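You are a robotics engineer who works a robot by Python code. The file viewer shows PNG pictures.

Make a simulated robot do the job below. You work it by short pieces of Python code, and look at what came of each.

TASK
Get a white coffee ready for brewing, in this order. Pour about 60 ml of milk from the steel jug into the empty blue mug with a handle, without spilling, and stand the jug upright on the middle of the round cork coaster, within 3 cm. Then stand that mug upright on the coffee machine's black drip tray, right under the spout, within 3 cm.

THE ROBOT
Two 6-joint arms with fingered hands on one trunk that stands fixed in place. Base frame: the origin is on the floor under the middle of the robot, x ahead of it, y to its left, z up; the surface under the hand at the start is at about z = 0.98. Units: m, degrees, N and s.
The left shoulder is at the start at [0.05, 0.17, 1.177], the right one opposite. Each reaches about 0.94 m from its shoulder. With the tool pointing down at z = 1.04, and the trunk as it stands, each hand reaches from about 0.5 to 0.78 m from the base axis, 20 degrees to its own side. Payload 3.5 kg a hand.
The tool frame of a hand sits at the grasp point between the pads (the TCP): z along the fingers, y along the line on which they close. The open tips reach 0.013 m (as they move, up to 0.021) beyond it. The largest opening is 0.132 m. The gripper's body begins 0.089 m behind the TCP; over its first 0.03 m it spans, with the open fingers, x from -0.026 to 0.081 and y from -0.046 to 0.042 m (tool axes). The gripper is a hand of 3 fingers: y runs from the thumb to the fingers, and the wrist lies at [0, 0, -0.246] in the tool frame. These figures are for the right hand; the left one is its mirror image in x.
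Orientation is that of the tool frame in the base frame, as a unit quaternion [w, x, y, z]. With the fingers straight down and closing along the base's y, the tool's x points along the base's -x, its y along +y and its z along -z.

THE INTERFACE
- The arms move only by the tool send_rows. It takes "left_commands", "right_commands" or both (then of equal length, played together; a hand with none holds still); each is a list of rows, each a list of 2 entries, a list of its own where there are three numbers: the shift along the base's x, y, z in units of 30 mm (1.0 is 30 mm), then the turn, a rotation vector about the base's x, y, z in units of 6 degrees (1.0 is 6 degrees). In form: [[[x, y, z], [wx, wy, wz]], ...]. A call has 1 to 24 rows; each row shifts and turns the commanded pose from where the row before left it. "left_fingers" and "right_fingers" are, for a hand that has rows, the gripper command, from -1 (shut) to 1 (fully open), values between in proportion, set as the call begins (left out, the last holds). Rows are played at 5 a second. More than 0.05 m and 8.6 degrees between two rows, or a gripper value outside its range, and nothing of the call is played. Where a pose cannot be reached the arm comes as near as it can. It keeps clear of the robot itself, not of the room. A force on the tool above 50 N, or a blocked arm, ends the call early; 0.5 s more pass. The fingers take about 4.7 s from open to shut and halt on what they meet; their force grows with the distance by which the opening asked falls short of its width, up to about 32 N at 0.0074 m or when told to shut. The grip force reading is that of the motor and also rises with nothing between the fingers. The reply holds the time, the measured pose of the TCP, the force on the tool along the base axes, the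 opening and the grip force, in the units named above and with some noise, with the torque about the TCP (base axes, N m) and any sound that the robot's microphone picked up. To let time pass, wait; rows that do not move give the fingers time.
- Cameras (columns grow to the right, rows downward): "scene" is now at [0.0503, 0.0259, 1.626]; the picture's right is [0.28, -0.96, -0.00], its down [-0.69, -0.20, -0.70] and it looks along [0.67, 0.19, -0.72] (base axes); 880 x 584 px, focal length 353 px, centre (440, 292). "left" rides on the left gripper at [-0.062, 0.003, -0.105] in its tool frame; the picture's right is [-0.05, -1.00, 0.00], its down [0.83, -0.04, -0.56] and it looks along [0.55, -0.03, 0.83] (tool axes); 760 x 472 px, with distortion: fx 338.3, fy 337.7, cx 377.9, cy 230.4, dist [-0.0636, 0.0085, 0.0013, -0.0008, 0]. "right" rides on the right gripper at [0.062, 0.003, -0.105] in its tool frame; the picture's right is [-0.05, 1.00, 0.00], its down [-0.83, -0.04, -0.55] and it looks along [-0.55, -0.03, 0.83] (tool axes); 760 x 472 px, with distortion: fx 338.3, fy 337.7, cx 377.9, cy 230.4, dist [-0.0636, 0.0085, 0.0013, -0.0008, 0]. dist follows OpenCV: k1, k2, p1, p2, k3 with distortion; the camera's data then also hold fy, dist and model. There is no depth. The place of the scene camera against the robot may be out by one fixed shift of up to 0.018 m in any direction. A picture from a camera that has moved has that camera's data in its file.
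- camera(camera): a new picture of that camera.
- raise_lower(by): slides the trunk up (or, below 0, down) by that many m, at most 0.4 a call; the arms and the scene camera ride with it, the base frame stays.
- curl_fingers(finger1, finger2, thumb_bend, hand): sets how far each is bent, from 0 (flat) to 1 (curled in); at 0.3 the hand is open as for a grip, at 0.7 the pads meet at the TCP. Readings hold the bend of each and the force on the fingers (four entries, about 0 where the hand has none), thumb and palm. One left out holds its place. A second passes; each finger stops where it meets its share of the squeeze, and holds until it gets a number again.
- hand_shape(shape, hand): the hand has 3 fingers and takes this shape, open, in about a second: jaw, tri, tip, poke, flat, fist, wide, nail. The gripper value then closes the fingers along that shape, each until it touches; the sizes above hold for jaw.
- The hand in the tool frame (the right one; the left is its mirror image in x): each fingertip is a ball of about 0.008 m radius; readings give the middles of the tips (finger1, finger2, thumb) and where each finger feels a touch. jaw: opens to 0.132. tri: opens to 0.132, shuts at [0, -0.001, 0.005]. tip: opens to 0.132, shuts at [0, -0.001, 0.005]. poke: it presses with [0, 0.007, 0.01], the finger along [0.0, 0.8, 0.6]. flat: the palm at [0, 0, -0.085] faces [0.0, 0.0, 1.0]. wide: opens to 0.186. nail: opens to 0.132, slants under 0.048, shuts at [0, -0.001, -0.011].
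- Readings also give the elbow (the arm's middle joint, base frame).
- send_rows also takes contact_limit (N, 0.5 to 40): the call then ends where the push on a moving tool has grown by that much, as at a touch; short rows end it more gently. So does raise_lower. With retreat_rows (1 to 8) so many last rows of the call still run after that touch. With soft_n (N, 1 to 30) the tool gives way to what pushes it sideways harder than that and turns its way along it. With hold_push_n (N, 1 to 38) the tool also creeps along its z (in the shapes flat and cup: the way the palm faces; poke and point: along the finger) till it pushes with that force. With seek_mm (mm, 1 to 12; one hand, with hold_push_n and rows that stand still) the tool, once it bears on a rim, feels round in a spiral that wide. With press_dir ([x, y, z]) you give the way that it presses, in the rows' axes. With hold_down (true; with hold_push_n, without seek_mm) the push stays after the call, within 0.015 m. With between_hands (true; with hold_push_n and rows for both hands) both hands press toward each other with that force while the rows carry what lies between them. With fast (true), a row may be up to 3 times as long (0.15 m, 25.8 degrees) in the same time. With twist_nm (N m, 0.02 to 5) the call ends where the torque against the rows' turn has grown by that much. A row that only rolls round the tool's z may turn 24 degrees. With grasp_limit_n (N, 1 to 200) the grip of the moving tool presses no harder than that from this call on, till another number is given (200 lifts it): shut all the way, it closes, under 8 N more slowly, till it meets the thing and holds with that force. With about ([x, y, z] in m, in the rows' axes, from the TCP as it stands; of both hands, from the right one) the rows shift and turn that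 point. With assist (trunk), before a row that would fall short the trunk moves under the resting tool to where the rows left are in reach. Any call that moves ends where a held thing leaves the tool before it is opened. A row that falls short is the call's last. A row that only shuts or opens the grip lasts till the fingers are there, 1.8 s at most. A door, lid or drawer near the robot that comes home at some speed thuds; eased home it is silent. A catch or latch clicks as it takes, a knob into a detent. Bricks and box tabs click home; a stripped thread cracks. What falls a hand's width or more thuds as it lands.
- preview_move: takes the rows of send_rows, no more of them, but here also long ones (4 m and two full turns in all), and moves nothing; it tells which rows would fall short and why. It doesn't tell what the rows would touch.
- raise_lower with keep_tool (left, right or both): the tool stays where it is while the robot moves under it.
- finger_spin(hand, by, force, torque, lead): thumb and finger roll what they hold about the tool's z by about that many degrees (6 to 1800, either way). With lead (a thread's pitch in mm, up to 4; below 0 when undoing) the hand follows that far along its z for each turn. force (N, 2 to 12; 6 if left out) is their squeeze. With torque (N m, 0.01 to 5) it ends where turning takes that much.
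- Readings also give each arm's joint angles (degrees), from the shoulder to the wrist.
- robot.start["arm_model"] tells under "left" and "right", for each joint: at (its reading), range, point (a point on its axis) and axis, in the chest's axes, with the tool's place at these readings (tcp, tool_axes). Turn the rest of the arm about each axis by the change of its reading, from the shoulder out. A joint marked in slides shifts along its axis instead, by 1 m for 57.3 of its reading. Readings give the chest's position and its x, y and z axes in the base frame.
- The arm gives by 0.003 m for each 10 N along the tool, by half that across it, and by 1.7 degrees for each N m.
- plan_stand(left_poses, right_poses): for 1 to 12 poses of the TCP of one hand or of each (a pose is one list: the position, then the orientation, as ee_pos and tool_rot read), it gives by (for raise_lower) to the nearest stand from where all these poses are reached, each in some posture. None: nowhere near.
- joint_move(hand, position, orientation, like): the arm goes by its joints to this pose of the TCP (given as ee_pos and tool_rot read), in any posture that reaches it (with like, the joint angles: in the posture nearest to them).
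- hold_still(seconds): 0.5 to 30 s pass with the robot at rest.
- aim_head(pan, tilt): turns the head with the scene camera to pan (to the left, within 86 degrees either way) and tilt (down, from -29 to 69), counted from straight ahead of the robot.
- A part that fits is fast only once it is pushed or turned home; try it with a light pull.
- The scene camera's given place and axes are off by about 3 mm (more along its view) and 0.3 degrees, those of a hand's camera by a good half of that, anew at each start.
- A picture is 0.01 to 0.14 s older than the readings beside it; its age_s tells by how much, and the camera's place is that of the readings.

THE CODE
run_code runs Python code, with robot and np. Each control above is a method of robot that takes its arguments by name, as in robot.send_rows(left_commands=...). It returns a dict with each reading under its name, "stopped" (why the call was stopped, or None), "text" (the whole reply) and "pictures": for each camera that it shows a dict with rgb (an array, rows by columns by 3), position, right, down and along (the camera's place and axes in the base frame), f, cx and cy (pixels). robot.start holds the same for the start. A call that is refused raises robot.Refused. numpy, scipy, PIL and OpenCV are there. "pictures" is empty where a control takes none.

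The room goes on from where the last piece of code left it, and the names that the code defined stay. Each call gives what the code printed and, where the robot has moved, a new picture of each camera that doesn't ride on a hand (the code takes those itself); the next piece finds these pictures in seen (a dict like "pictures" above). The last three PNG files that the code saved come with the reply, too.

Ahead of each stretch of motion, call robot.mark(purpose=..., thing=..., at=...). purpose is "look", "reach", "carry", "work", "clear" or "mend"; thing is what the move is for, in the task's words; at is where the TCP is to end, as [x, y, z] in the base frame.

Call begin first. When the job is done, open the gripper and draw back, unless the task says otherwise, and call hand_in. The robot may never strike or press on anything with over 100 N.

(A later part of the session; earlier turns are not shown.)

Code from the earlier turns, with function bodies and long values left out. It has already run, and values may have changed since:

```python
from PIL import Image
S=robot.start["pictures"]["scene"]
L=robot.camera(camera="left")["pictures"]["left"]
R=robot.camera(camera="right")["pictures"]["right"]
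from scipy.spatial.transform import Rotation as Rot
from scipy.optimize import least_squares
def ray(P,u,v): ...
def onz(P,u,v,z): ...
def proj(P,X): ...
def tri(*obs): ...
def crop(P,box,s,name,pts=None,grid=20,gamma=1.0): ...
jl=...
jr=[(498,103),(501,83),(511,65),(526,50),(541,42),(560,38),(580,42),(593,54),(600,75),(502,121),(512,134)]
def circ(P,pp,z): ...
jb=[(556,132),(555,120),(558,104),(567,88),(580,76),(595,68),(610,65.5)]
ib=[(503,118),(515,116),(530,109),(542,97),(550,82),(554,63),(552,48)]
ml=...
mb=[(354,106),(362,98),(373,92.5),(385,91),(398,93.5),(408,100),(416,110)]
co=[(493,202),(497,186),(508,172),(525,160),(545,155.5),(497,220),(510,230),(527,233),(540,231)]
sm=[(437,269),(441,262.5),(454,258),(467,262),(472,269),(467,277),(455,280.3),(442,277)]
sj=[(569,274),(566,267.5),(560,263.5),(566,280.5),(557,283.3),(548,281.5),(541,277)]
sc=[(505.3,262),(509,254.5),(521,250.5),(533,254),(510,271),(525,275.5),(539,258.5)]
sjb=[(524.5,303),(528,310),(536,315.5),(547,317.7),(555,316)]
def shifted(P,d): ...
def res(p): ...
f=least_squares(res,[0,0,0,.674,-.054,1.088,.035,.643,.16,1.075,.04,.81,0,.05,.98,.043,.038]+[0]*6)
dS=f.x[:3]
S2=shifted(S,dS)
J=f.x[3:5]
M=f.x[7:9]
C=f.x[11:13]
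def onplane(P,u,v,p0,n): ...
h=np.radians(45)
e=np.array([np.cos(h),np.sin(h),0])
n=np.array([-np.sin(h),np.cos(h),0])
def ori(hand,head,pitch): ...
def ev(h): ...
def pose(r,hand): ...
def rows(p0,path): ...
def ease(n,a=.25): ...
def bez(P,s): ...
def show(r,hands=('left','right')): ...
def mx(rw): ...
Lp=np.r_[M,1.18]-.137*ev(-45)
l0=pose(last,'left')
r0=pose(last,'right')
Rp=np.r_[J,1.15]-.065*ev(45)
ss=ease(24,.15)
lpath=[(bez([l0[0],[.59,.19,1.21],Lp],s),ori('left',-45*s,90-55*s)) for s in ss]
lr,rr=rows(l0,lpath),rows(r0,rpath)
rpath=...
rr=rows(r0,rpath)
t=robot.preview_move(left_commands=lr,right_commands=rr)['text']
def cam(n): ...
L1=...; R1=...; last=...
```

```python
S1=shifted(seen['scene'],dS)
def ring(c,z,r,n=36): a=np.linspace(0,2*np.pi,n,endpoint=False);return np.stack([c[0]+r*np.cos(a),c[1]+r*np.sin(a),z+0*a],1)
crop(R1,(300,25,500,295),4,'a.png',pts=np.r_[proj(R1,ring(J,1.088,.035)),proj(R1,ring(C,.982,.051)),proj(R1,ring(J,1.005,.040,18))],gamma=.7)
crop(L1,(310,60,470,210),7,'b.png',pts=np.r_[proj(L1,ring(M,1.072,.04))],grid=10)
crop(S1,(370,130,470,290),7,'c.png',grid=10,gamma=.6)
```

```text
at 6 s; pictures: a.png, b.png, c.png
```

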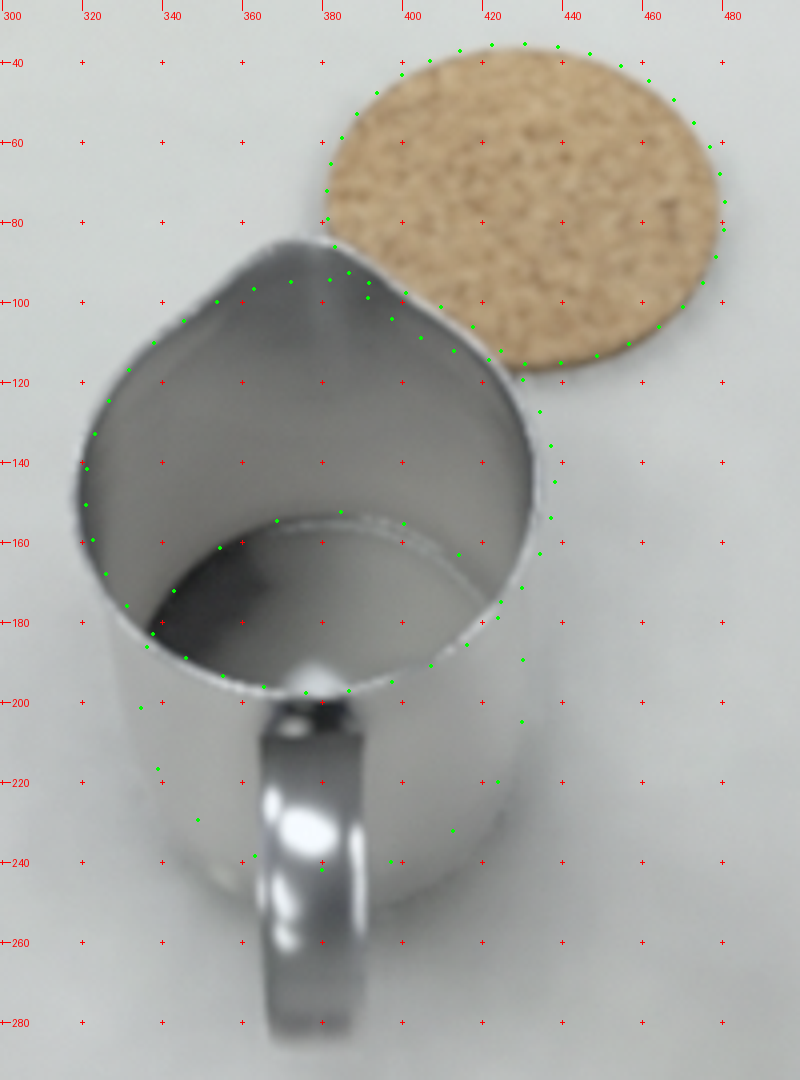

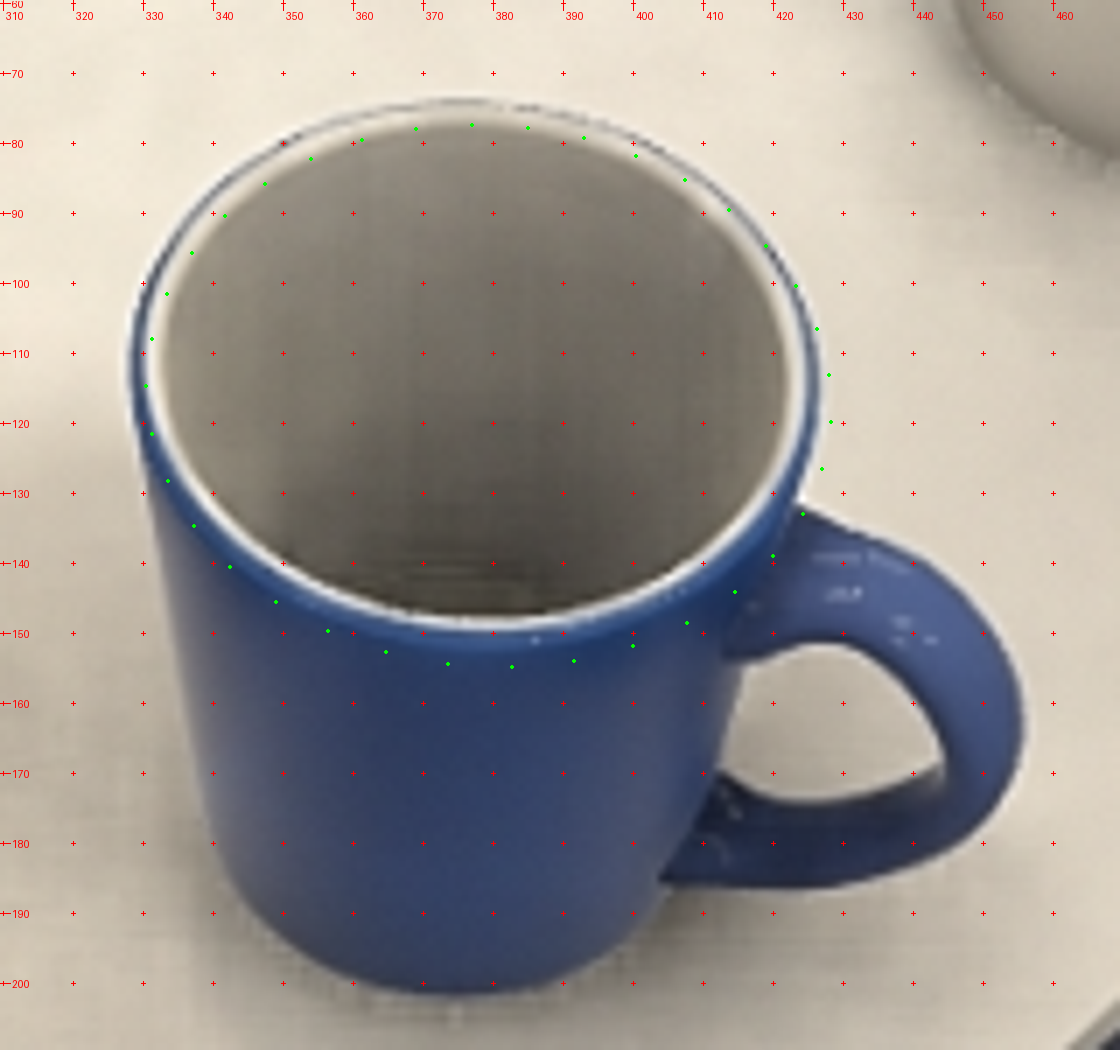

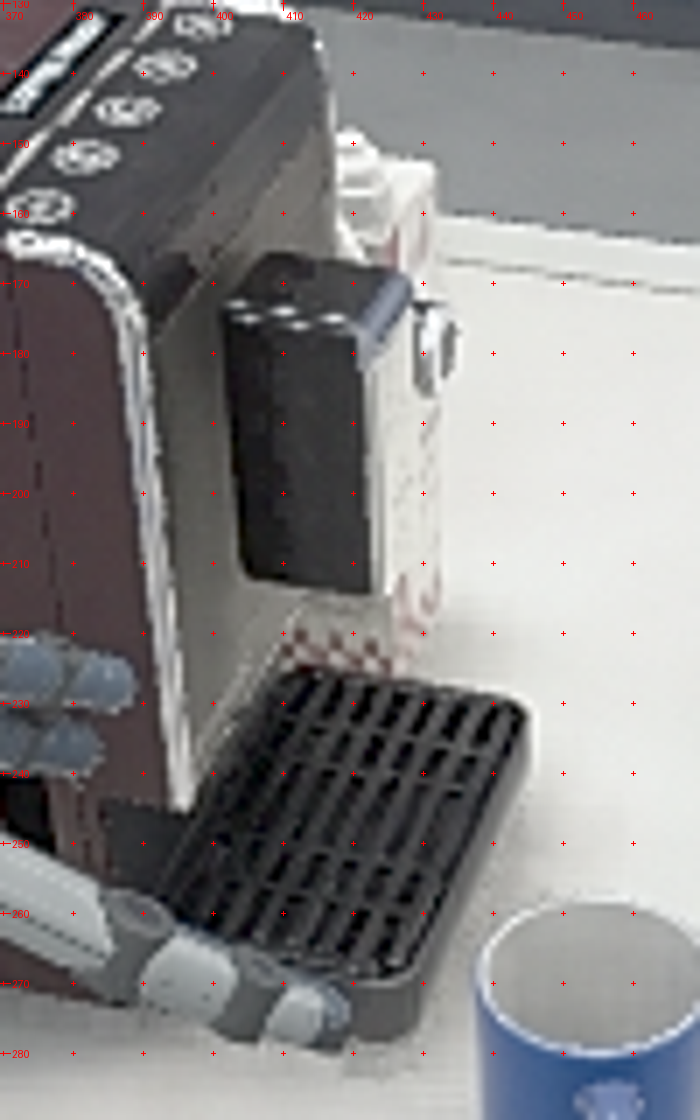

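```python
for z in (.985,1.005):
  print(z,[ (onz(R,u,v,z)[:2]-J).round(3) for u,v in ((514,65),(514,75),(511,87),(505,94),(500,93))],[ (onz(R1,u,v,z)[:2]-J).round(3) for u,v in ((371,196),(378,190.5),(386,196))])
jr1=[(318.5,149),(322,130),(331,115),(322,168),(332,181),(350,193),(375,198.5),(400,194),(420,181),(430,165),(433.5,146),(430,127),(421,113)]
ib1=[(336,182),(343,170),(355,160),(370,154),(385,152.5),(400,155),(413,162),(423,174)]
ml1=[(327.7,112),(333,94),(350,79.5),(375,73.5),(400,79),(419,94),(426.8,114),(421,133),(404,147),(380,152.5),(355,147),(335,131)]
co1=[(380.7,72),(389,52),(408,40),(430,36.5),(455,42),(472,56),(479.5,77),(473,97),(457,111),(435,117)]
for z in (1.085,1.088,1.091):print('jug',z,circ(R1,jr1,z),circ(R,jr,z),circ(L,jl,z))
for z in (.985,.995,1.0,1.005,1.01):print('in',z,circ(R1,ib1,z),circ(R,ib,z))
for z in (1.069,1.072,1.075,1.078):print('mug',z,circ(L1,ml1,z),circ(L,ml,z),circ(S2,sm,z))
for z in (.98,.985):print('co',z,circ(R1,co1,z),circ(R,co,z),circ(S2,sc,z))
print('lip',onz(R1,376,84,1.088),tri((R1,376,84),(R,584,136),(L,657,102)))
print('block corner',tri((L,193,26),(S1,425,214),(L1,163,38)))
crop(L1,(0,0,300,280),4,'a.png',gamma=.6);crop(L1,(430,0,600,110),7,'b.png',grid=10)
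crop(R1,(315,130,440,210),9,'c.png',grid=0)
```

```text
0.985 [array([-0.007,  0.01 ]), array([0.002, 0.011]), array([0.013, 0.01 ]), array([0.019, 0.005]), array([ 0.018, -0.   ])] [array([-0.002,  0.013]), array([0.006, 0.012]), array([0.007, 0.003])]
1.005 [array([-0.009,  0.002]), array([-0.001,  0.004]), array([0.009, 0.002]), array([ 0.015, -0.002]), array([ 0.014, -0.007])] [array([-0.007,  0.007]), array([0.001, 0.006]), array([ 0.002, -0.002])]
jug 1.085 (array([ 0.6741, -0.051 ,  0.0353]), np.float64(0.0005)) (array([ 0.6734, -0.053 ,  0.0349]), np.float64(0.0003)) (array([ 0.6745, -0.058 ,  0.0357]), np.float64(0.0004))
jug 1.088 (array([ 0.6729, -0.0523,  0.0347]), np.float64(0.0005)) (array([ 0.6728, -0.0544,  0.0345]), np.float64(0.0003)) (array([ 0.6754, -0.0551,  0.0352]), np.float64(0.0004))
jug 1.091 (array([ 0.6717, -0.0536,  0.0341]), np.float64(0.0005)) (array([ 0.6721, -0.0559,  0.0341]), np.float64(0.0003)) (array([ 0.6763, -0.0522,  0.0348]), np.float64(0.0004))
in 0.985 (array([ 0.6797, -0.0468,  0.0436]), np.float64(0.0004)) (array([ 0.6757, -0.047 ,  0.042 ]), np.float64(0.0004))
in 0.995 (array([ 0.6769, -0.0498,  0.042 ]), np.float64(0.0004)) (array([ 0.6741, -0.0505,  0.0408]), np.float64(0.0004))
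in 1.0 (array([ 0.6755, -0.0512,  0.0412]), np.float64(0.0004)) (array([ 0.6732, -0.0523,  0.0402]), np.float64(0.0004))
in 1.005 (array([ 0.6741, -0.0527,  0.0405]), np.float64(0.0004)) (array([ 0.6724, -0.0541,  0.0396]), np.float64(0.0004))
in 1.01 (array([ 0.6727, -0.0542,  0.0397]), np.float64(0.0004)) (array([ 0.6716, -0.0559,  0.0389]), np.float64(0.0004))
mug 1.069 (array([0.6462, 0.1586, 0.0413]), np.float64(0.0006)) (array([0.6403, 0.1612, 0.041 ]), np.float64(0.0007)) (array([0.6437, 0.1625, 0.0392]), np.float64(0.0014))
mug 1.072 (array([0.6444, 0.1605, 0.0407]), np.float64(0.0006)) (array([0.6416, 0.1613, 0.0406]), np.float64(0.0007)) (array([0.6405, 0.1618, 0.039 ]), np.float64(0.0014))
mug 1.075 (array([0.6425, 0.1624, 0.0402]), np.float64(0.0006)) (array([0.6428, 0.1615, 0.0401]), np.float64(0.0007)) (array([0.6372, 0.161 , 0.0388]), np.float64(0.0014))
mug 1.078 (array([0.6407, 0.1643, 0.0396]), np.float64(0.0006)) (array([0.6441, 0.1616, 0.0396]), np.float64(0.0007)) (array([0.634 , 0.1603, 0.0386]), np.float64(0.0014))
co 0.98 (array([0.8137, 0.0095, 0.0513]), np.float64(0.0006)) (array([0.8124, 0.0072, 0.051 ]), np.float64(0.0005)) (array([0.8163, 0.0095, 0.0509]), np.float64(0.0026))
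co 0.985 (array([0.81  , 0.007 , 0.0504]), np.float64(0.0006)) (array([0.8096, 0.0047, 0.0503]), np.float64(0.0005)) (array([0.8103, 0.0096, 0.0505]), np.float64(0.0026))
lip [ 0.70501338 -0.02244717  1.088     ] (array([ 0.70524307, -0.02275307,  1.08830071]), [np.float64(0.0004053516464063837), np.float64(0.0024263638080308896), np.float64(0.002826366399548189)])
block corner (array([0.73819145, 0.26287385, 1.13938639]), [np.float64(0.0008764104303578455), np.float64(0.00033999803594722956), np.float64(0.0011046575368909085)])
at 6 s; pictures: a.png, b.png, c.png
```

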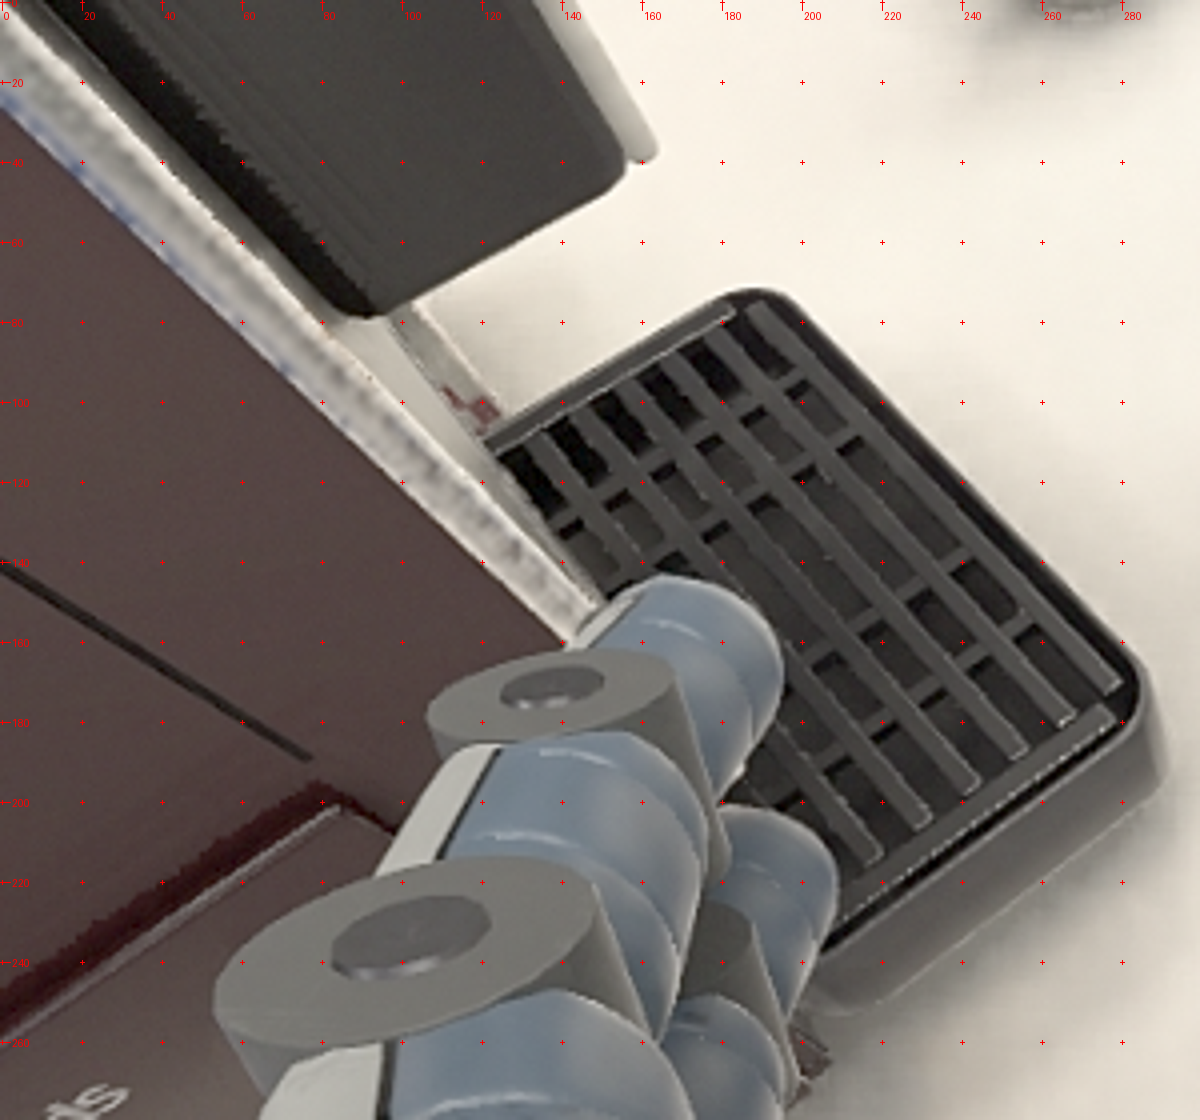

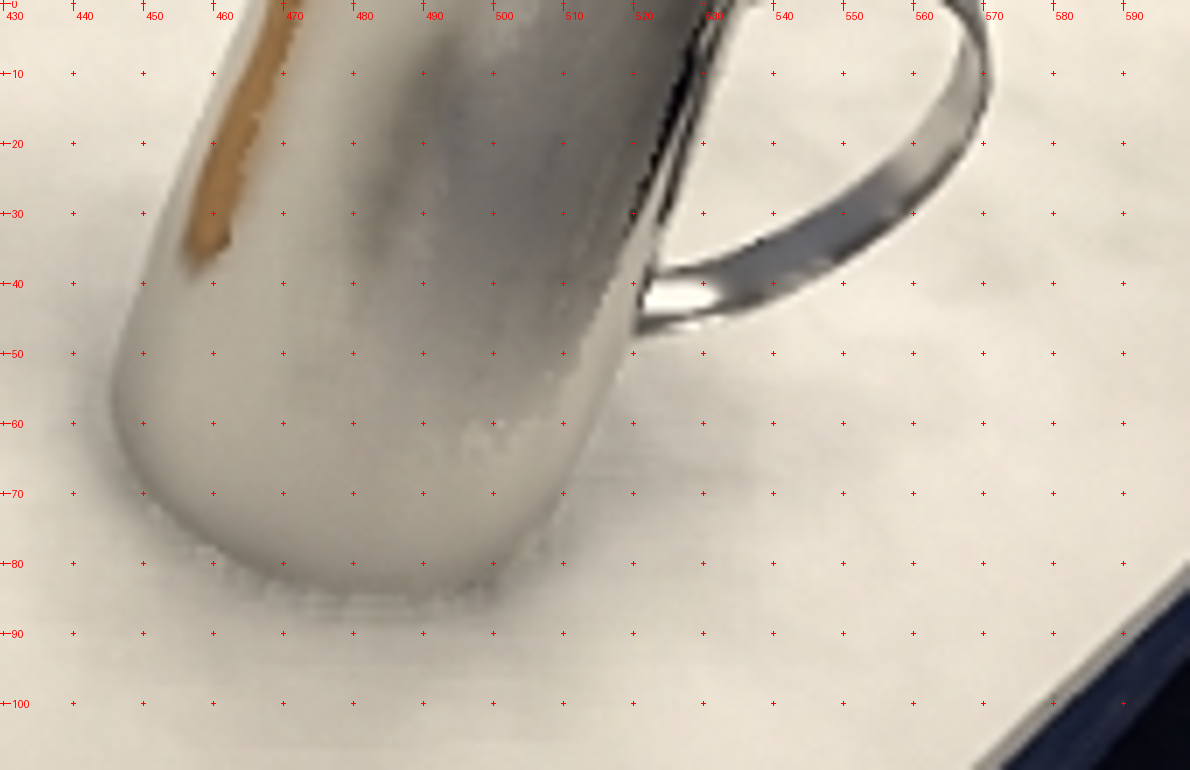

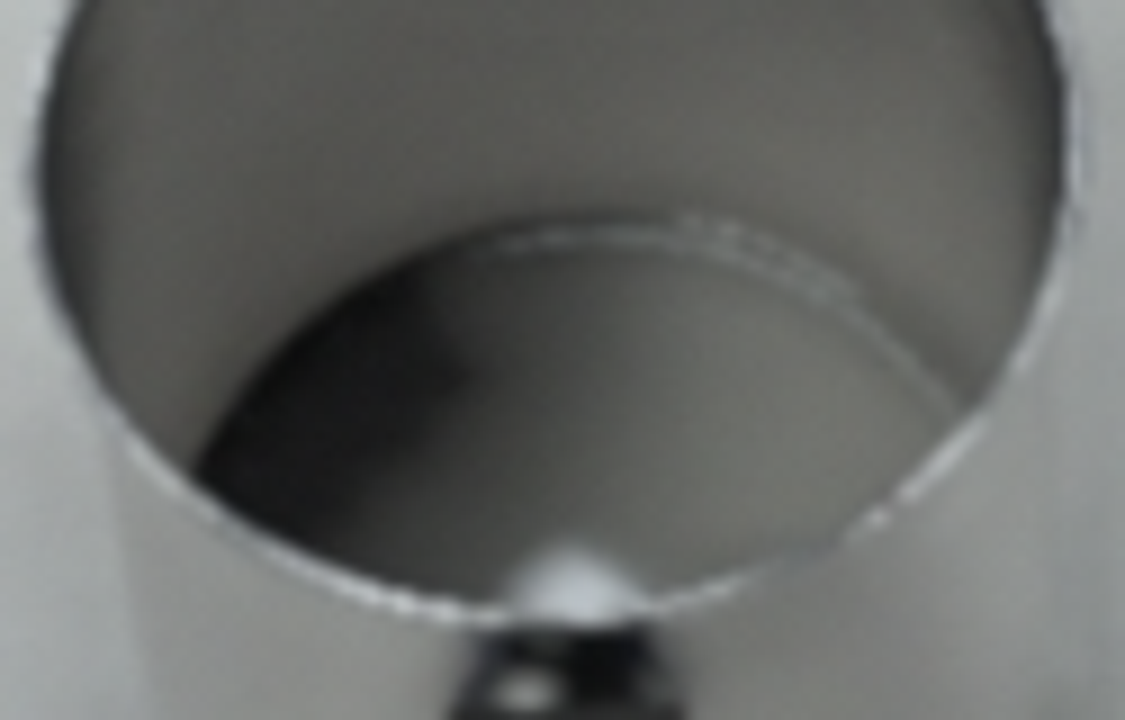

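```python
J=np.array([.6738,-.0535]);M=np.array([.6427,.1618]);C=np.array([.812,.008])
for u,v in ((571,10),(569,2),(568,20),(560,30)):
    X=onplane(L1,u,v,np.r_[J,0]+n*.007,n);X2=onplane(L1,u,v,np.r_[J,0]-n*.007,n);print('handle',((X-np.r_[J,0])@e).round(4),X[2].round(4),((X2-np.r_[J,0])@e).round(4),X2[2].round(4))
G=np.r_[J,1.032]-.005*ev(45)
r0=pose(last,'right');ss=ease(16,.3)
rpath=[(bez([r0[0],np.r_[J,1.055]-.055*ev(45),G],s),ori('right',45,40-22*min(1,s*1.15))) for s in ss]
rr=rows(r0,rpath);print(mx(rr))
t=robot.preview_move(right_commands=rr)['text'];print(t)
if 'fall short' not in t:
    robot.mark(purpose='reach',thing='steel jug',at=G.tolist())
    last=robot.send_rows(right_commands=rr,right_fingers=.6);show(last,['right']);print(last['right_fingertips'],last['right_finger forces'])
    L2,R2=cam('left'),cam('right')
    Image.fromarray(L2['rgb']).save('a.png');Image.fromarray(R2['rgb']).save('b.png')
```

```text
handle -0.0749 1.0635 -0.083 1.0545
handle -0.0679 1.0719 -0.0758 1.0633
handle -0.0779 1.0517 -0.0862 1.0423
handle -0.0755 1.0387 -0.0836 1.0287
(np.float64(0.014295560446714132), np.float64(2.25724907063198))
every row is in reach
right fingertips at the last pose, as now bent (base frame): [[0.729, -0.103, 1.041], [0.724, -0.108, 1.018], [0.62, -0.001, 1.03]]
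t 9.8 stopped None
right [ 0.6693 -0.0568  1.0304] head 45.2 pitch 18.2 ytilt 0.3 F [-0.5, 1.0, 0.3] T [0.01, 0.01, 0.0] w 0.1054 g 0.2 q [6.7, 81.4, 0.0, 2.5, 73.7, -51.3, 3.1]
[[0.0121, 0.0606, 0.0038], [-0.0112, 0.0604, 0.0052], [0.0007, -0.0613, 0.0046]] [0.0, 0.0, 0.0, 0.0, 0.0, 0.0]
at 10 s; pictures: scene, a.png, b.png
```

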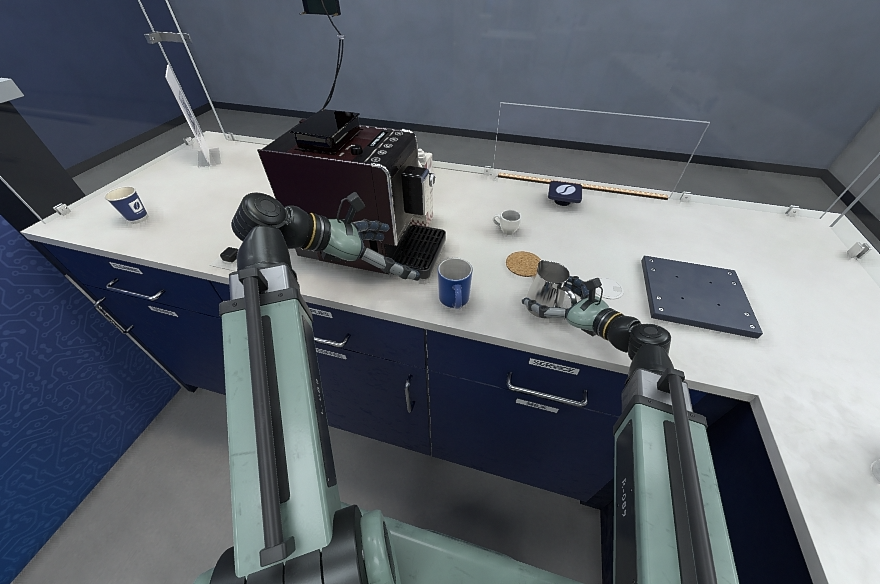

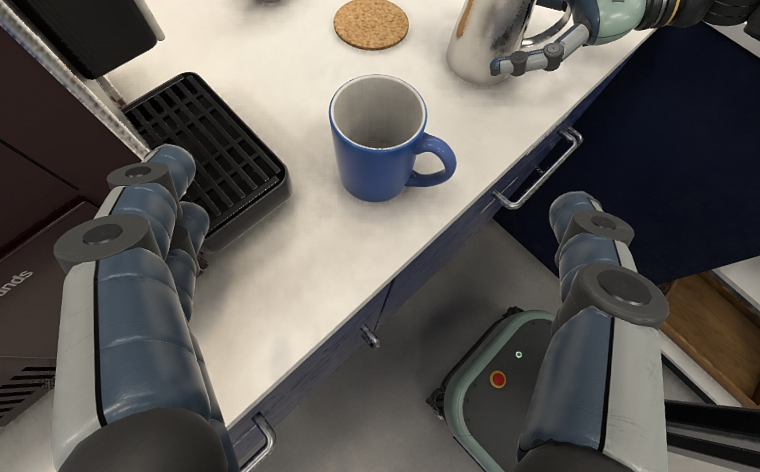

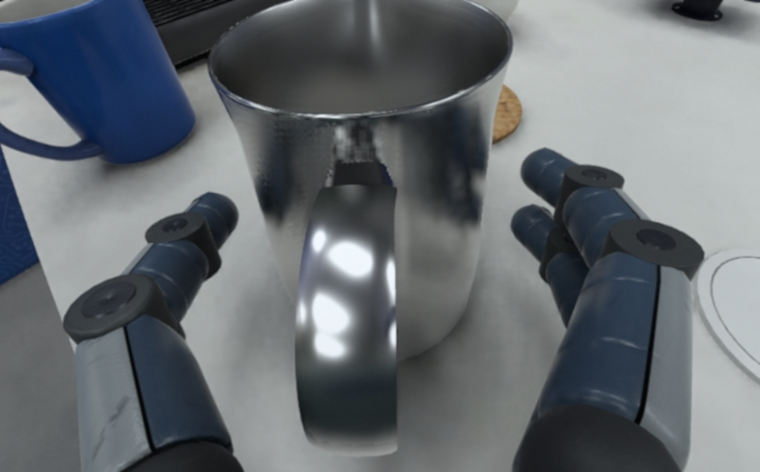

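```python
jr2=[(208,62),(220,91),(260,110),(340,119),(420,111),(475,90),(505,62),(513,38),(500,14),(235,24)]
p,Q=pose(last,'right')
for z in (1.086,1.088,1.09):
    c,_=circ(R2,jr2,z);print(z,c,_,Q.inv().apply(np.r_[c[:2],p[2]]-p).round(4))
crop(L2,(440,0,660,100),6,'a.png')
r=robot.camera(camera='left');print(r['text'])
```

```text
1.086 [ 0.6778 -0.0465  0.039 ] 0.0011 [ 0.0042 -0.0012  0.0126]
1.088 [ 0.6742 -0.0504  0.0368] 0.001 [ 0.0025 -0.001   0.0076]
1.09 [ 0.6707 -0.0544  0.0346] 0.001 [ 0.0008 -0.0007  0.0026]
taken
at 10 s; pictures: a.png
```

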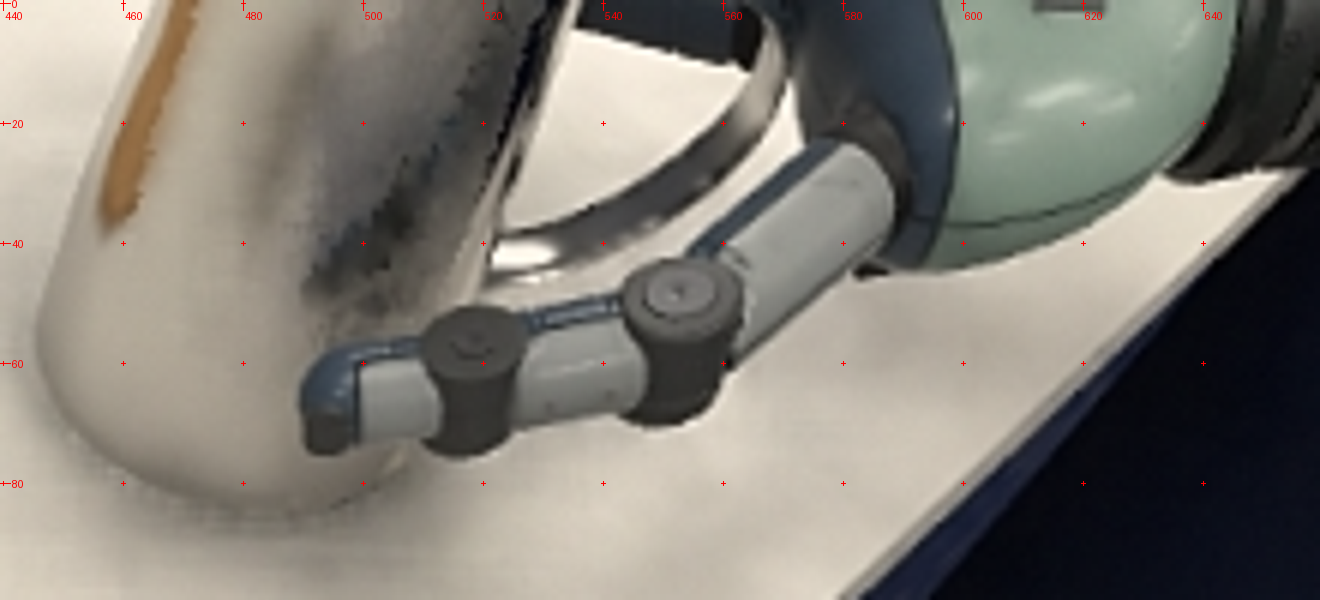

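```python
Z=[[0,0,0],[0,0,0]]
robot.mark(purpose='reach',thing='steel jug',at=(p+.003*ev(45)).tolist())
last=robot.send_rows(right_commands=[[(ev(45)*.05).tolist(),[0,0,0]]]*2+[Z]*7,right_fingers=-1);print(last['text'])
R3=cam('right');Image.fromarray(R3['rgb']).save('b.png')
```

```text
t: 12.1
left_ee_pos: [0.5433, 0.2586, 1.1826]
left_tool_rot: [0.428, 0.339, 0.819, -0.176]
left_force: [-0.5, 0.0, 0.0]
left_mean force: [-0.11, 0.03, -0.08]
left_torque: [-0.01, -0.01, 0.02]
left_width: 0.1321
left_grasp_force: 0.0
left_shape: jaw
left_bend: [0.3, 0.3, 0.3]
left_finger forces: [0.1, 0.0, 0.0, 0.0, 0.0, 0.0]
left_fingertips: [[-0.0106, 0.074, 0.005], [0.0127, 0.0752, 0.0056], [0.0003, -0.0746, 0.0039]]
left_joint angles: [33.5, 109.2, 0.0, 1.3, 53.5, -91.8, 22.2]
left_elbow: [0.3206, 0.3481, 1.2925]
right_ee_pos: [0.6725, -0.0543, 1.0317]
right_tool_rot: [-0.225, 0.747, 0.314, 0.542]
right_force: [0.0, 1.5, -0.3]
right_mean force: [0.4, 0.03, 0.01]
right_torque: [0.0, -0.03, 0.0]
right_width: 0.0703
right_grasp_force: 31.9
right_shape: jaw
right_bend: [0.51, 0.5, 0.48]
right_finger forces: [15.4, 14.9, 0.0, 0.0, 30.5, 0.0]
right_fingertips: [[0.0112, 0.0389, 0.0055], [-0.0113, 0.0421, 0.0054], [0.0004, -0.0477, 0.0045]]
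right_touch: [[0.0107, 0.0344, 0.0045], [-0.012, 0.0364, 0.0035], [-0.0008, -0.0431, 0.0022]]
right_joint angles: [6.4, 81.5, 0.0, 2.7, 73.6, -51.1, 3.4]
right_elbow: [0.4099, -0.2093, 1.1232]
right joints allow a turn about the tool's z of: [170.0, -170.0]
trunk travel left (down, up): [-0.662, 0.048]
chest position: [0.0005, 0.0004, 1.1758]
chest axes: [[1.0, 0.0001, 0.0], [-0.0001, 1.0, -0.0003], [0.0, 0.0003, 1.0]]
head pan, tilt: [16.1, 45.7]
at 12 s; pictures: scene, b.png
```

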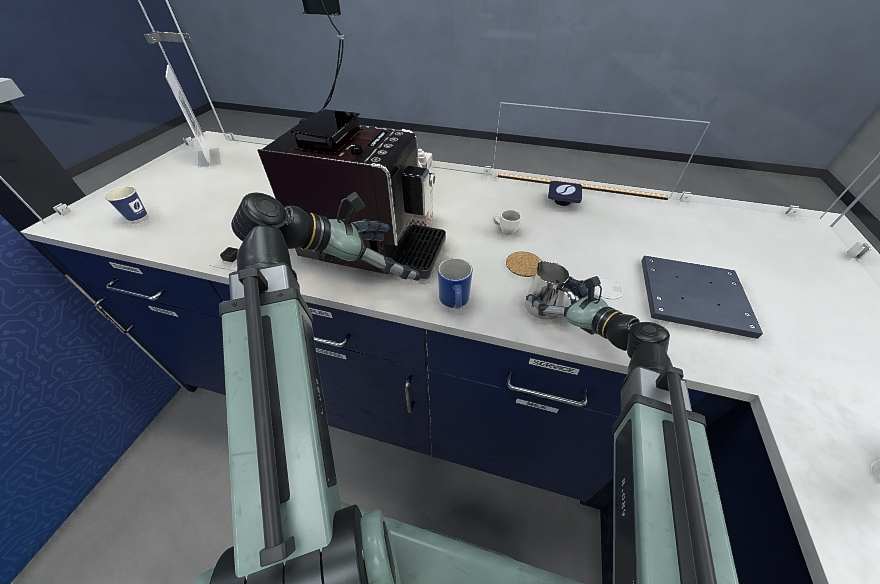

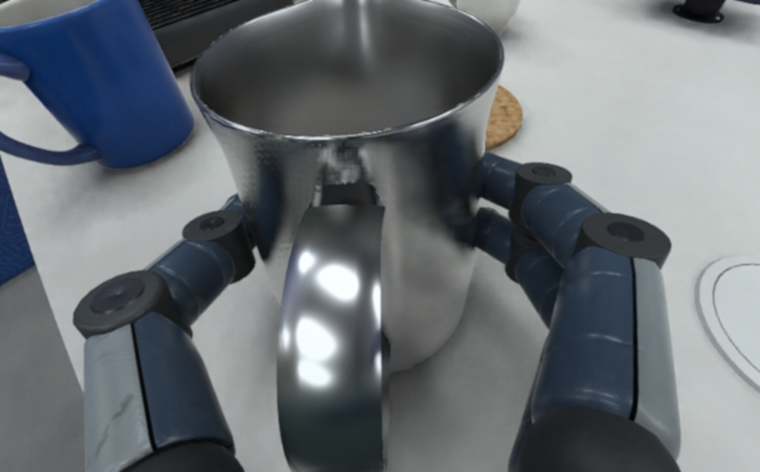

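```python
pg,Qg=pose(last,'right')
jr3=[(191,77),(204,110),(245,131),(320,141),(400,132),(460,110),(495,78),(504,52),(490,24),(220,35)]
for z in (1.088,1.089,1.09):
    c,_=circ(R3,jr3,z);print(z,c,_,Qg.inv().apply(np.r_[c[:2],pg[2]]-pg).round(4))
Jg=pg+Qg.apply([0,-.004,0]);Jg[2]=0
lipT=Qg.inv().apply(Jg+[0,0,1.088]+.044*ev(45)-pg);baseT=Qg.inv().apply(Jg+[0,0,.978]-pg);print(lipT,baseT)
g=np.mgrid[-.045:.045:.001,-.045:.045:.001,.0005:.107:.001].reshape(3,-1).T
g=g[np.hypot(g[:,0],g[:,1])<.042-.008*g[:,2]/.107]
print('V',[(h,(g[:,2]<h).sum()/1000) for h in (.022,.025,.028,.107)])
for a in range(45,84,3):
    s_,c_=np.sin(np.radians(a)),np.cos(np.radians(a));zz=g[:,2]*c_-g[:,0]*s_
    print(a,[round((zz<.107*c_-rl*s_).sum()/1000) for rl in (.034,.043)])
jugT=Qg.inv().apply(np.concatenate([ring(Jg,.978+h,.0432-.0082*h/.11) for h in np.linspace(0,.11,23)]+[[Jg+[0,0,1.088-d]+(.044-d*.2)*ev(45) for d in np.linspace(0,.03,7)]])-pg)
mugP=np.concatenate([ring(M,z,.0403,72) for z in np.linspace(.98,1.075,20)]+[[np.r_[M,z]+r_*ev(200)+w*ev(110) for r_,z in ((.045,1.066),(.055,1.066),(.065,1.06),(.073,1.05),(.075,1.035)) for w in (-.007,.007)]])
from scipy.spatial import cKDTree
mt=cKDTree(mugP)
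def clr(p,Q): X=p+Q.apply(jugT);return mt.query(X)[0].min().round(4),(X[:,2].min()-.978).round(4)
HP=58
def pour(a,zl,back=.012):
    Q=ori('right',HP,18+a);return np.r_[M,zl]-back*ev(HP)-Q.apply(lipT),Q
for a,zl in ((40,1.112),(45,1.108),(50,1.104),(55,1.10),(60,1.097),(70,1.094)): print(a,pour(a,zl)[0].round(3),clr(*pour(a,zl)))
pe,Qe=pour(42,1.113)
ss=ease(24,.2)
sm_=lambda x:(lambda t:t*t*(3-2*t))(np.clip(x,0,1))
rpath=[(bez([pg,pg+[0,0,.075],pe-.05*ev(80)+[0,0,.012],pe],s),ori('right',45+(HP-45)*sm_(s),18+42*sm_((s-.25)/.75))) for s in ss]
print([clr(*x) for x in rpath][::3]);rr=rows((pg,Qg),rpath);print(mx(rr))
print(robot.preview_move(right_commands=rr)['text'])
print(robot.preview_move(right_commands=rows((pg,Qg),rpath[3::4]+[pour(a,1.1) for a in (50,60,70,75,80)]))['text'])
```

```text
1.088 [ 0.6705 -0.051   0.0364] 0.0008 [ 0.0003 -0.0037  0.0009]
1.089 [ 0.669  -0.0529  0.0353] 0.0008 [-0.0004 -0.0035 -0.0014]
1.09 [ 0.6674 -0.0548  0.0342] 0.0008 [-0.0012 -0.0033 -0.0037]
[ 0.06722918 -0.003437    0.02423864] [-0.05100452 -0.00422664  0.01674408]
V [(0.022, np.float64(117.198)), (0.025, np.float64(132.473)), (0.028, np.float64(147.56)), (0.107, np.float64(487.177))]
45 [348, 310]
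48 [331, 287]
51 [311, 261]
54 [287, 231]
57 [260, 201]
60 [231, 172]
63 [203, 144]
66 [176, 118]
69 [149, 94]
72 [124, 72]
75 [101, 52]
78 [79, 35]
81 [59, 20]
40 [0.602 0.091 1.097] (np.float64(0.0081), np.float64(0.0501))
45 [0.602 0.09  1.099] (np.float64(0.0093), np.float64(0.0527))
50 [0.601 0.089 1.101] (np.float64(0.0102), np.float64(0.0558))
55 [0.601 0.089 1.104] (np.float64(0.0107), np.float64(0.0594))
60 [0.602 0.09  1.107] (np.float64(0.0114), np.float64(0.0645))
70 [0.603 0.092 1.116] (np.float64(0.0145), np.float64(0.0789))
[(np.float64(0.1313), np.float64(0.001)), (np.float64(0.129), np.float64(0.0178)), (np.float64(0.1158), np.float64(0.0425)), (np.float64(0.097), np.float64(0.0568)), (np.float64(0.0748), np.float64(0.0603)), (np.float64(0.051), np.float64(0.0595)), (np.float64(0.028), np.float64(0.0573)), (np.float64(0.0128), np.float64(0.0544))]
(np.float64(0.011448644646625252), np.float64(4.466422867392161))
every row is in reach
right fingertips at the last pose, as now bent (base frame): [[0.642, 0.079, 1.101], [0.633, 0.06, 1.089], [0.563, 0.117, 1.096]]
every row is in reach
right fingertips at the last pose, as now bent (base frame): [[0.645, 0.084, 1.126], [0.635, 0.063, 1.129], [0.565, 0.121, 1.128]]
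at 12 s; pictures: scene
```

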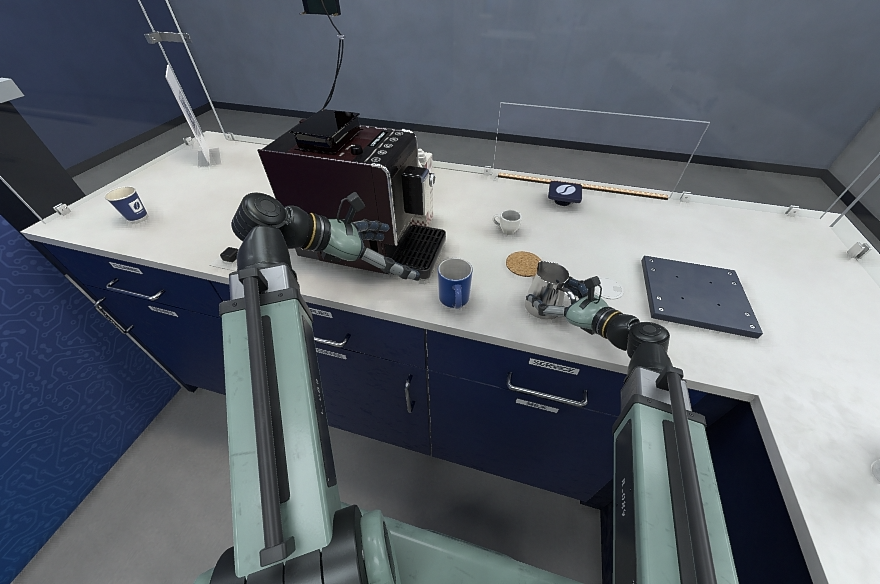

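```python
pe,Qe=pour(42,1.119)
rpath=[(bez([pg,pg+[0,0,.075],pe-.05*ev(80)+[0,0,.012],pe],s),ori('right',45+(HP-45)*sm_(s),18+42*sm_((s-.25)/.75))) for s in ss]
rr=rows((pg,Qg),rpath)
robot.mark(purpose='carry',thing='steel jug',at=pe.tolist())
last=robot.send_rows(right_commands=rr);show(last,['right'])
last=robot.hold_still(seconds=2);print(last['text'])
p,Q=pose(last,'right');print('lip',p+Q.apply(lipT),clr(p,Q))
L4,R4=cam('left'),cam('right')
crop(L4,(280,0,540,210),4,'a.png',pts=proj(L4,p+Q.apply(lipT)));Image.fromarray(R4['rgb']).save('b.png')
```

```text
t 17.2 stopped None
right [0.604  0.0895 1.1055] head 57.9 pitch 59.7 ytilt -0.2 F [0.7, -0.1, -2.9] T [0.01, -0.02, 0.0] w 0.0702 g 32.1 q [-17.4, 105.6, 0.0, 6.3, 19.4, -82.2, 51.1]
t: 19.2
left_ee_pos: [0.5436, 0.2588, 1.1825]
left_tool_rot: [0.428, 0.339, 0.819, -0.176]
left_force: [0.2, -0.3, -0.5]
left_mean force: [0.02, 0.06, 0.03]
left_torque: [0.03, -0.03, -0.02]
left_width: 0.1321
left_grasp_force: 0.0
left_shape: jaw
left_bend: [0.3, 0.3, 0.3]
left_finger forces: [0.0, 0.0, 0.1, 0.0, 0.0, 0.0]
left_fingertips: [[-0.0106, 0.074, 0.005], [0.0127, 0.0752, 0.0056], [0.0003, -0.0746, 0.0039]]
left_joint angles: [33.5, 109.2, 0.0, 1.3, 53.5, -91.8, 22.2]
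left_elbow: [0.3206, 0.3481, 1.2925]
right_ee_pos: [0.604, 0.0896, 1.1055]
right_tool_rot: [-0.127, 0.846, 0.465, 0.228]
right_force: [0.3, 0.5, -3.7]
right_mean force: [0.03, 0.29, -3.24]
right_torque: [0.01, -0.03, 0.01]
right_width: 0.0702
right_grasp_force: 31.8
right_shape: jaw
right_bend: [0.51, 0.5, 0.48]
right_finger forces: [15.8, 16.4, 0.1, 0.1, 31.7, 0.1]
right_fingertips: [[0.0112, 0.0389, 0.0055], [-0.0113, 0.0421, 0.0054], [0.0004, -0.0477, 0.0045]]
right_touch: [[0.0115, 0.0345, 0.0037], [-0.012, 0.0365, 0.0036], [-0.0005, -0.0433, 0.0019]]
right_joint angles: [-17.4, 105.6, 0.0, 6.3, 19.4, -82.1, 51.1]
right_elbow: [0.4446, -0.0464, 1.2917]
trunk travel left (down, up): [-0.662, 0.048]
chest position: [0.0007, 0.0005, 1.1757]
chest axes: [[1.0, 0.0, -0.0002], [0.0, 1.0, -0.0005], [0.0002, 0.0005, 1.0]]
head pan, tilt: [16.1, 45.7]
lip [0.63875265 0.15078594 1.1184469 ] (np.float64(0.0127), np.float64(0.0588))
at 19 s; pictures: scene, a.png, b.png
```

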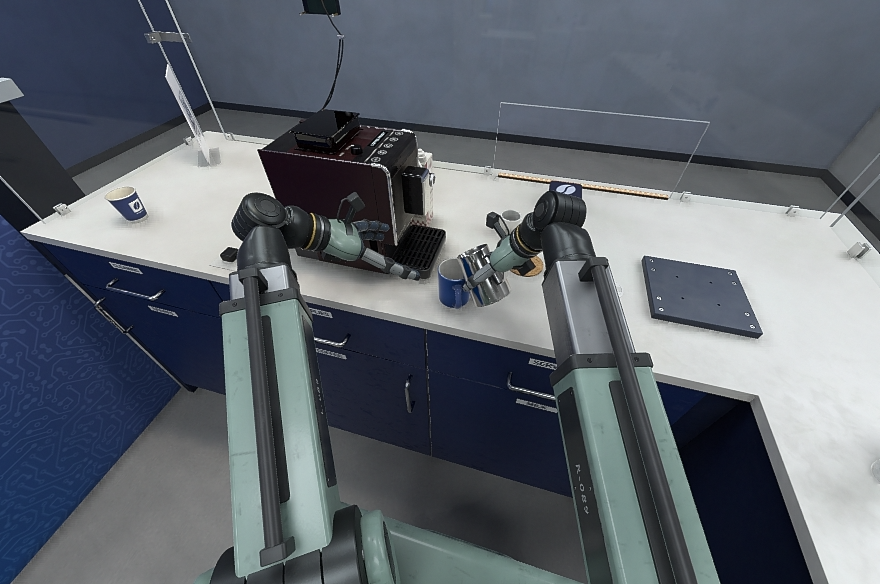

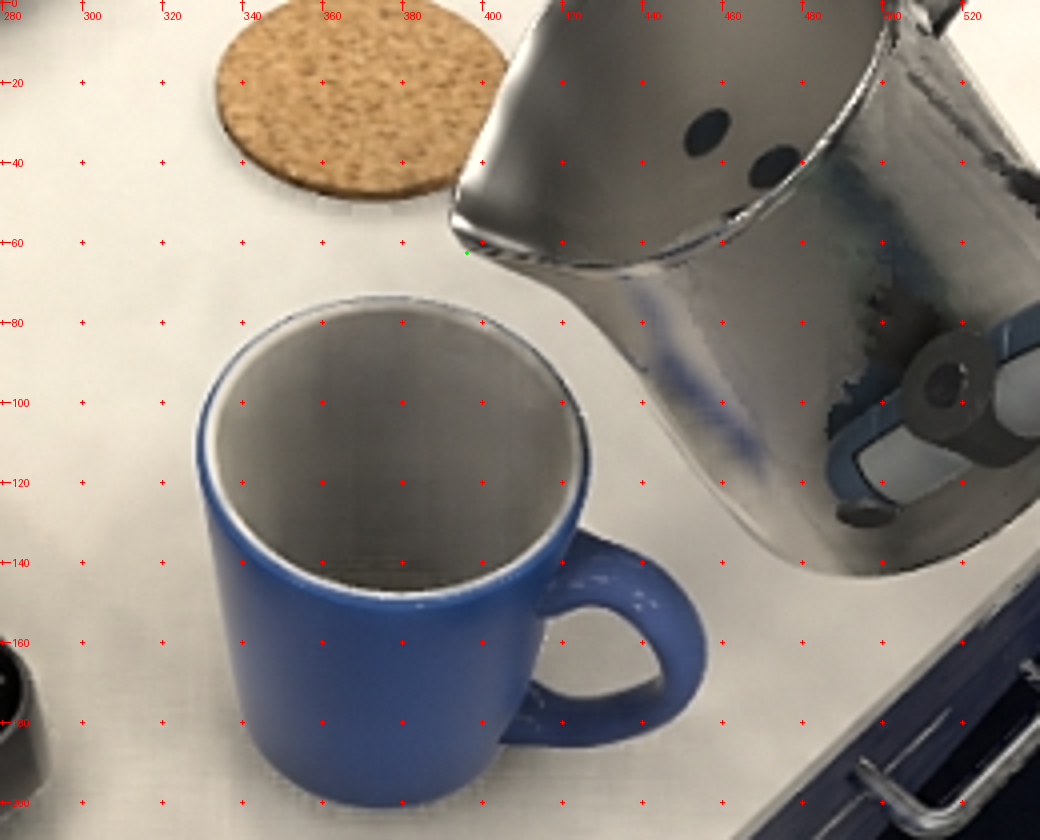

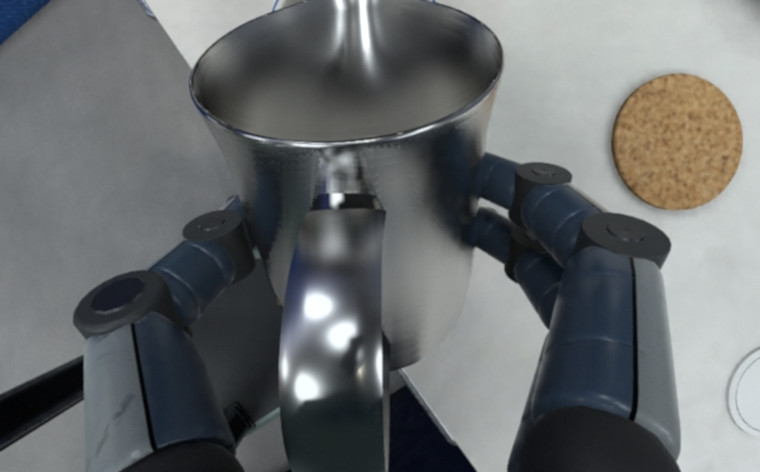

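```python
cur=[42,1.119,.012]
def tilt(a,zl,nrows,back=.012,still=0):
    global cur,last
    c0=np.array(cur,float);c1=np.array([a,zl,back]);path=[pour(*(c0+(c1-c0)*s)) for s in ease(nrows,.25)]
    robot.mark(purpose='work',thing='pour milk from the steel jug into the blue mug',at=path[-1][0].tolist())
    last=robot.send_rows(right_commands=rows(pour(*c0),path)+[Z]*still);cur=list(c1);show(last,['right'])
    p,Q=pose(last,'right');print('lip',(p+Q.apply(lipT)).round(4),clr(p,Q),last.get('right_mean force'),[l for l in last['text'].split('\n') if 'sound' in l])
hist=[]
def look():
    global Lc,Rc
    Lc,Rc=cam('left'),cam('right');hist.append((cur[0],last['t'],Lc,Rc))
    crop(Lc,(310,20,500,170),6,'a.png',grid=10,gamma=.8);Image.fromarray(Rc['rgb']).save('b.png')
tilt(57,1.101,12)
last=robot.hold_still(seconds=5);print(last['right_mean force'],last['left_mean force'])
look()
```

```text
t 21.9 stopped None
right [0.602  0.0877 1.1071] head 57.4 pitch 74.6 ytilt 0.1 F [0.4, -0.8, -3.0] T [0.0, -0.04, -0.01] w 0.0702 g 32.0 q [-21.3, 106.9, 0.0, 9.1, 9.0, -94.3, 55.3]
lip [0.6371 0.1498 1.1016] (np.float64(0.0136), np.float64(0.0635)) None []
[-0.02, -0.19, -3.28] [-0.04, -0.08, 0.0]
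at 27 s; pictures: scene, a.png, b.png
```

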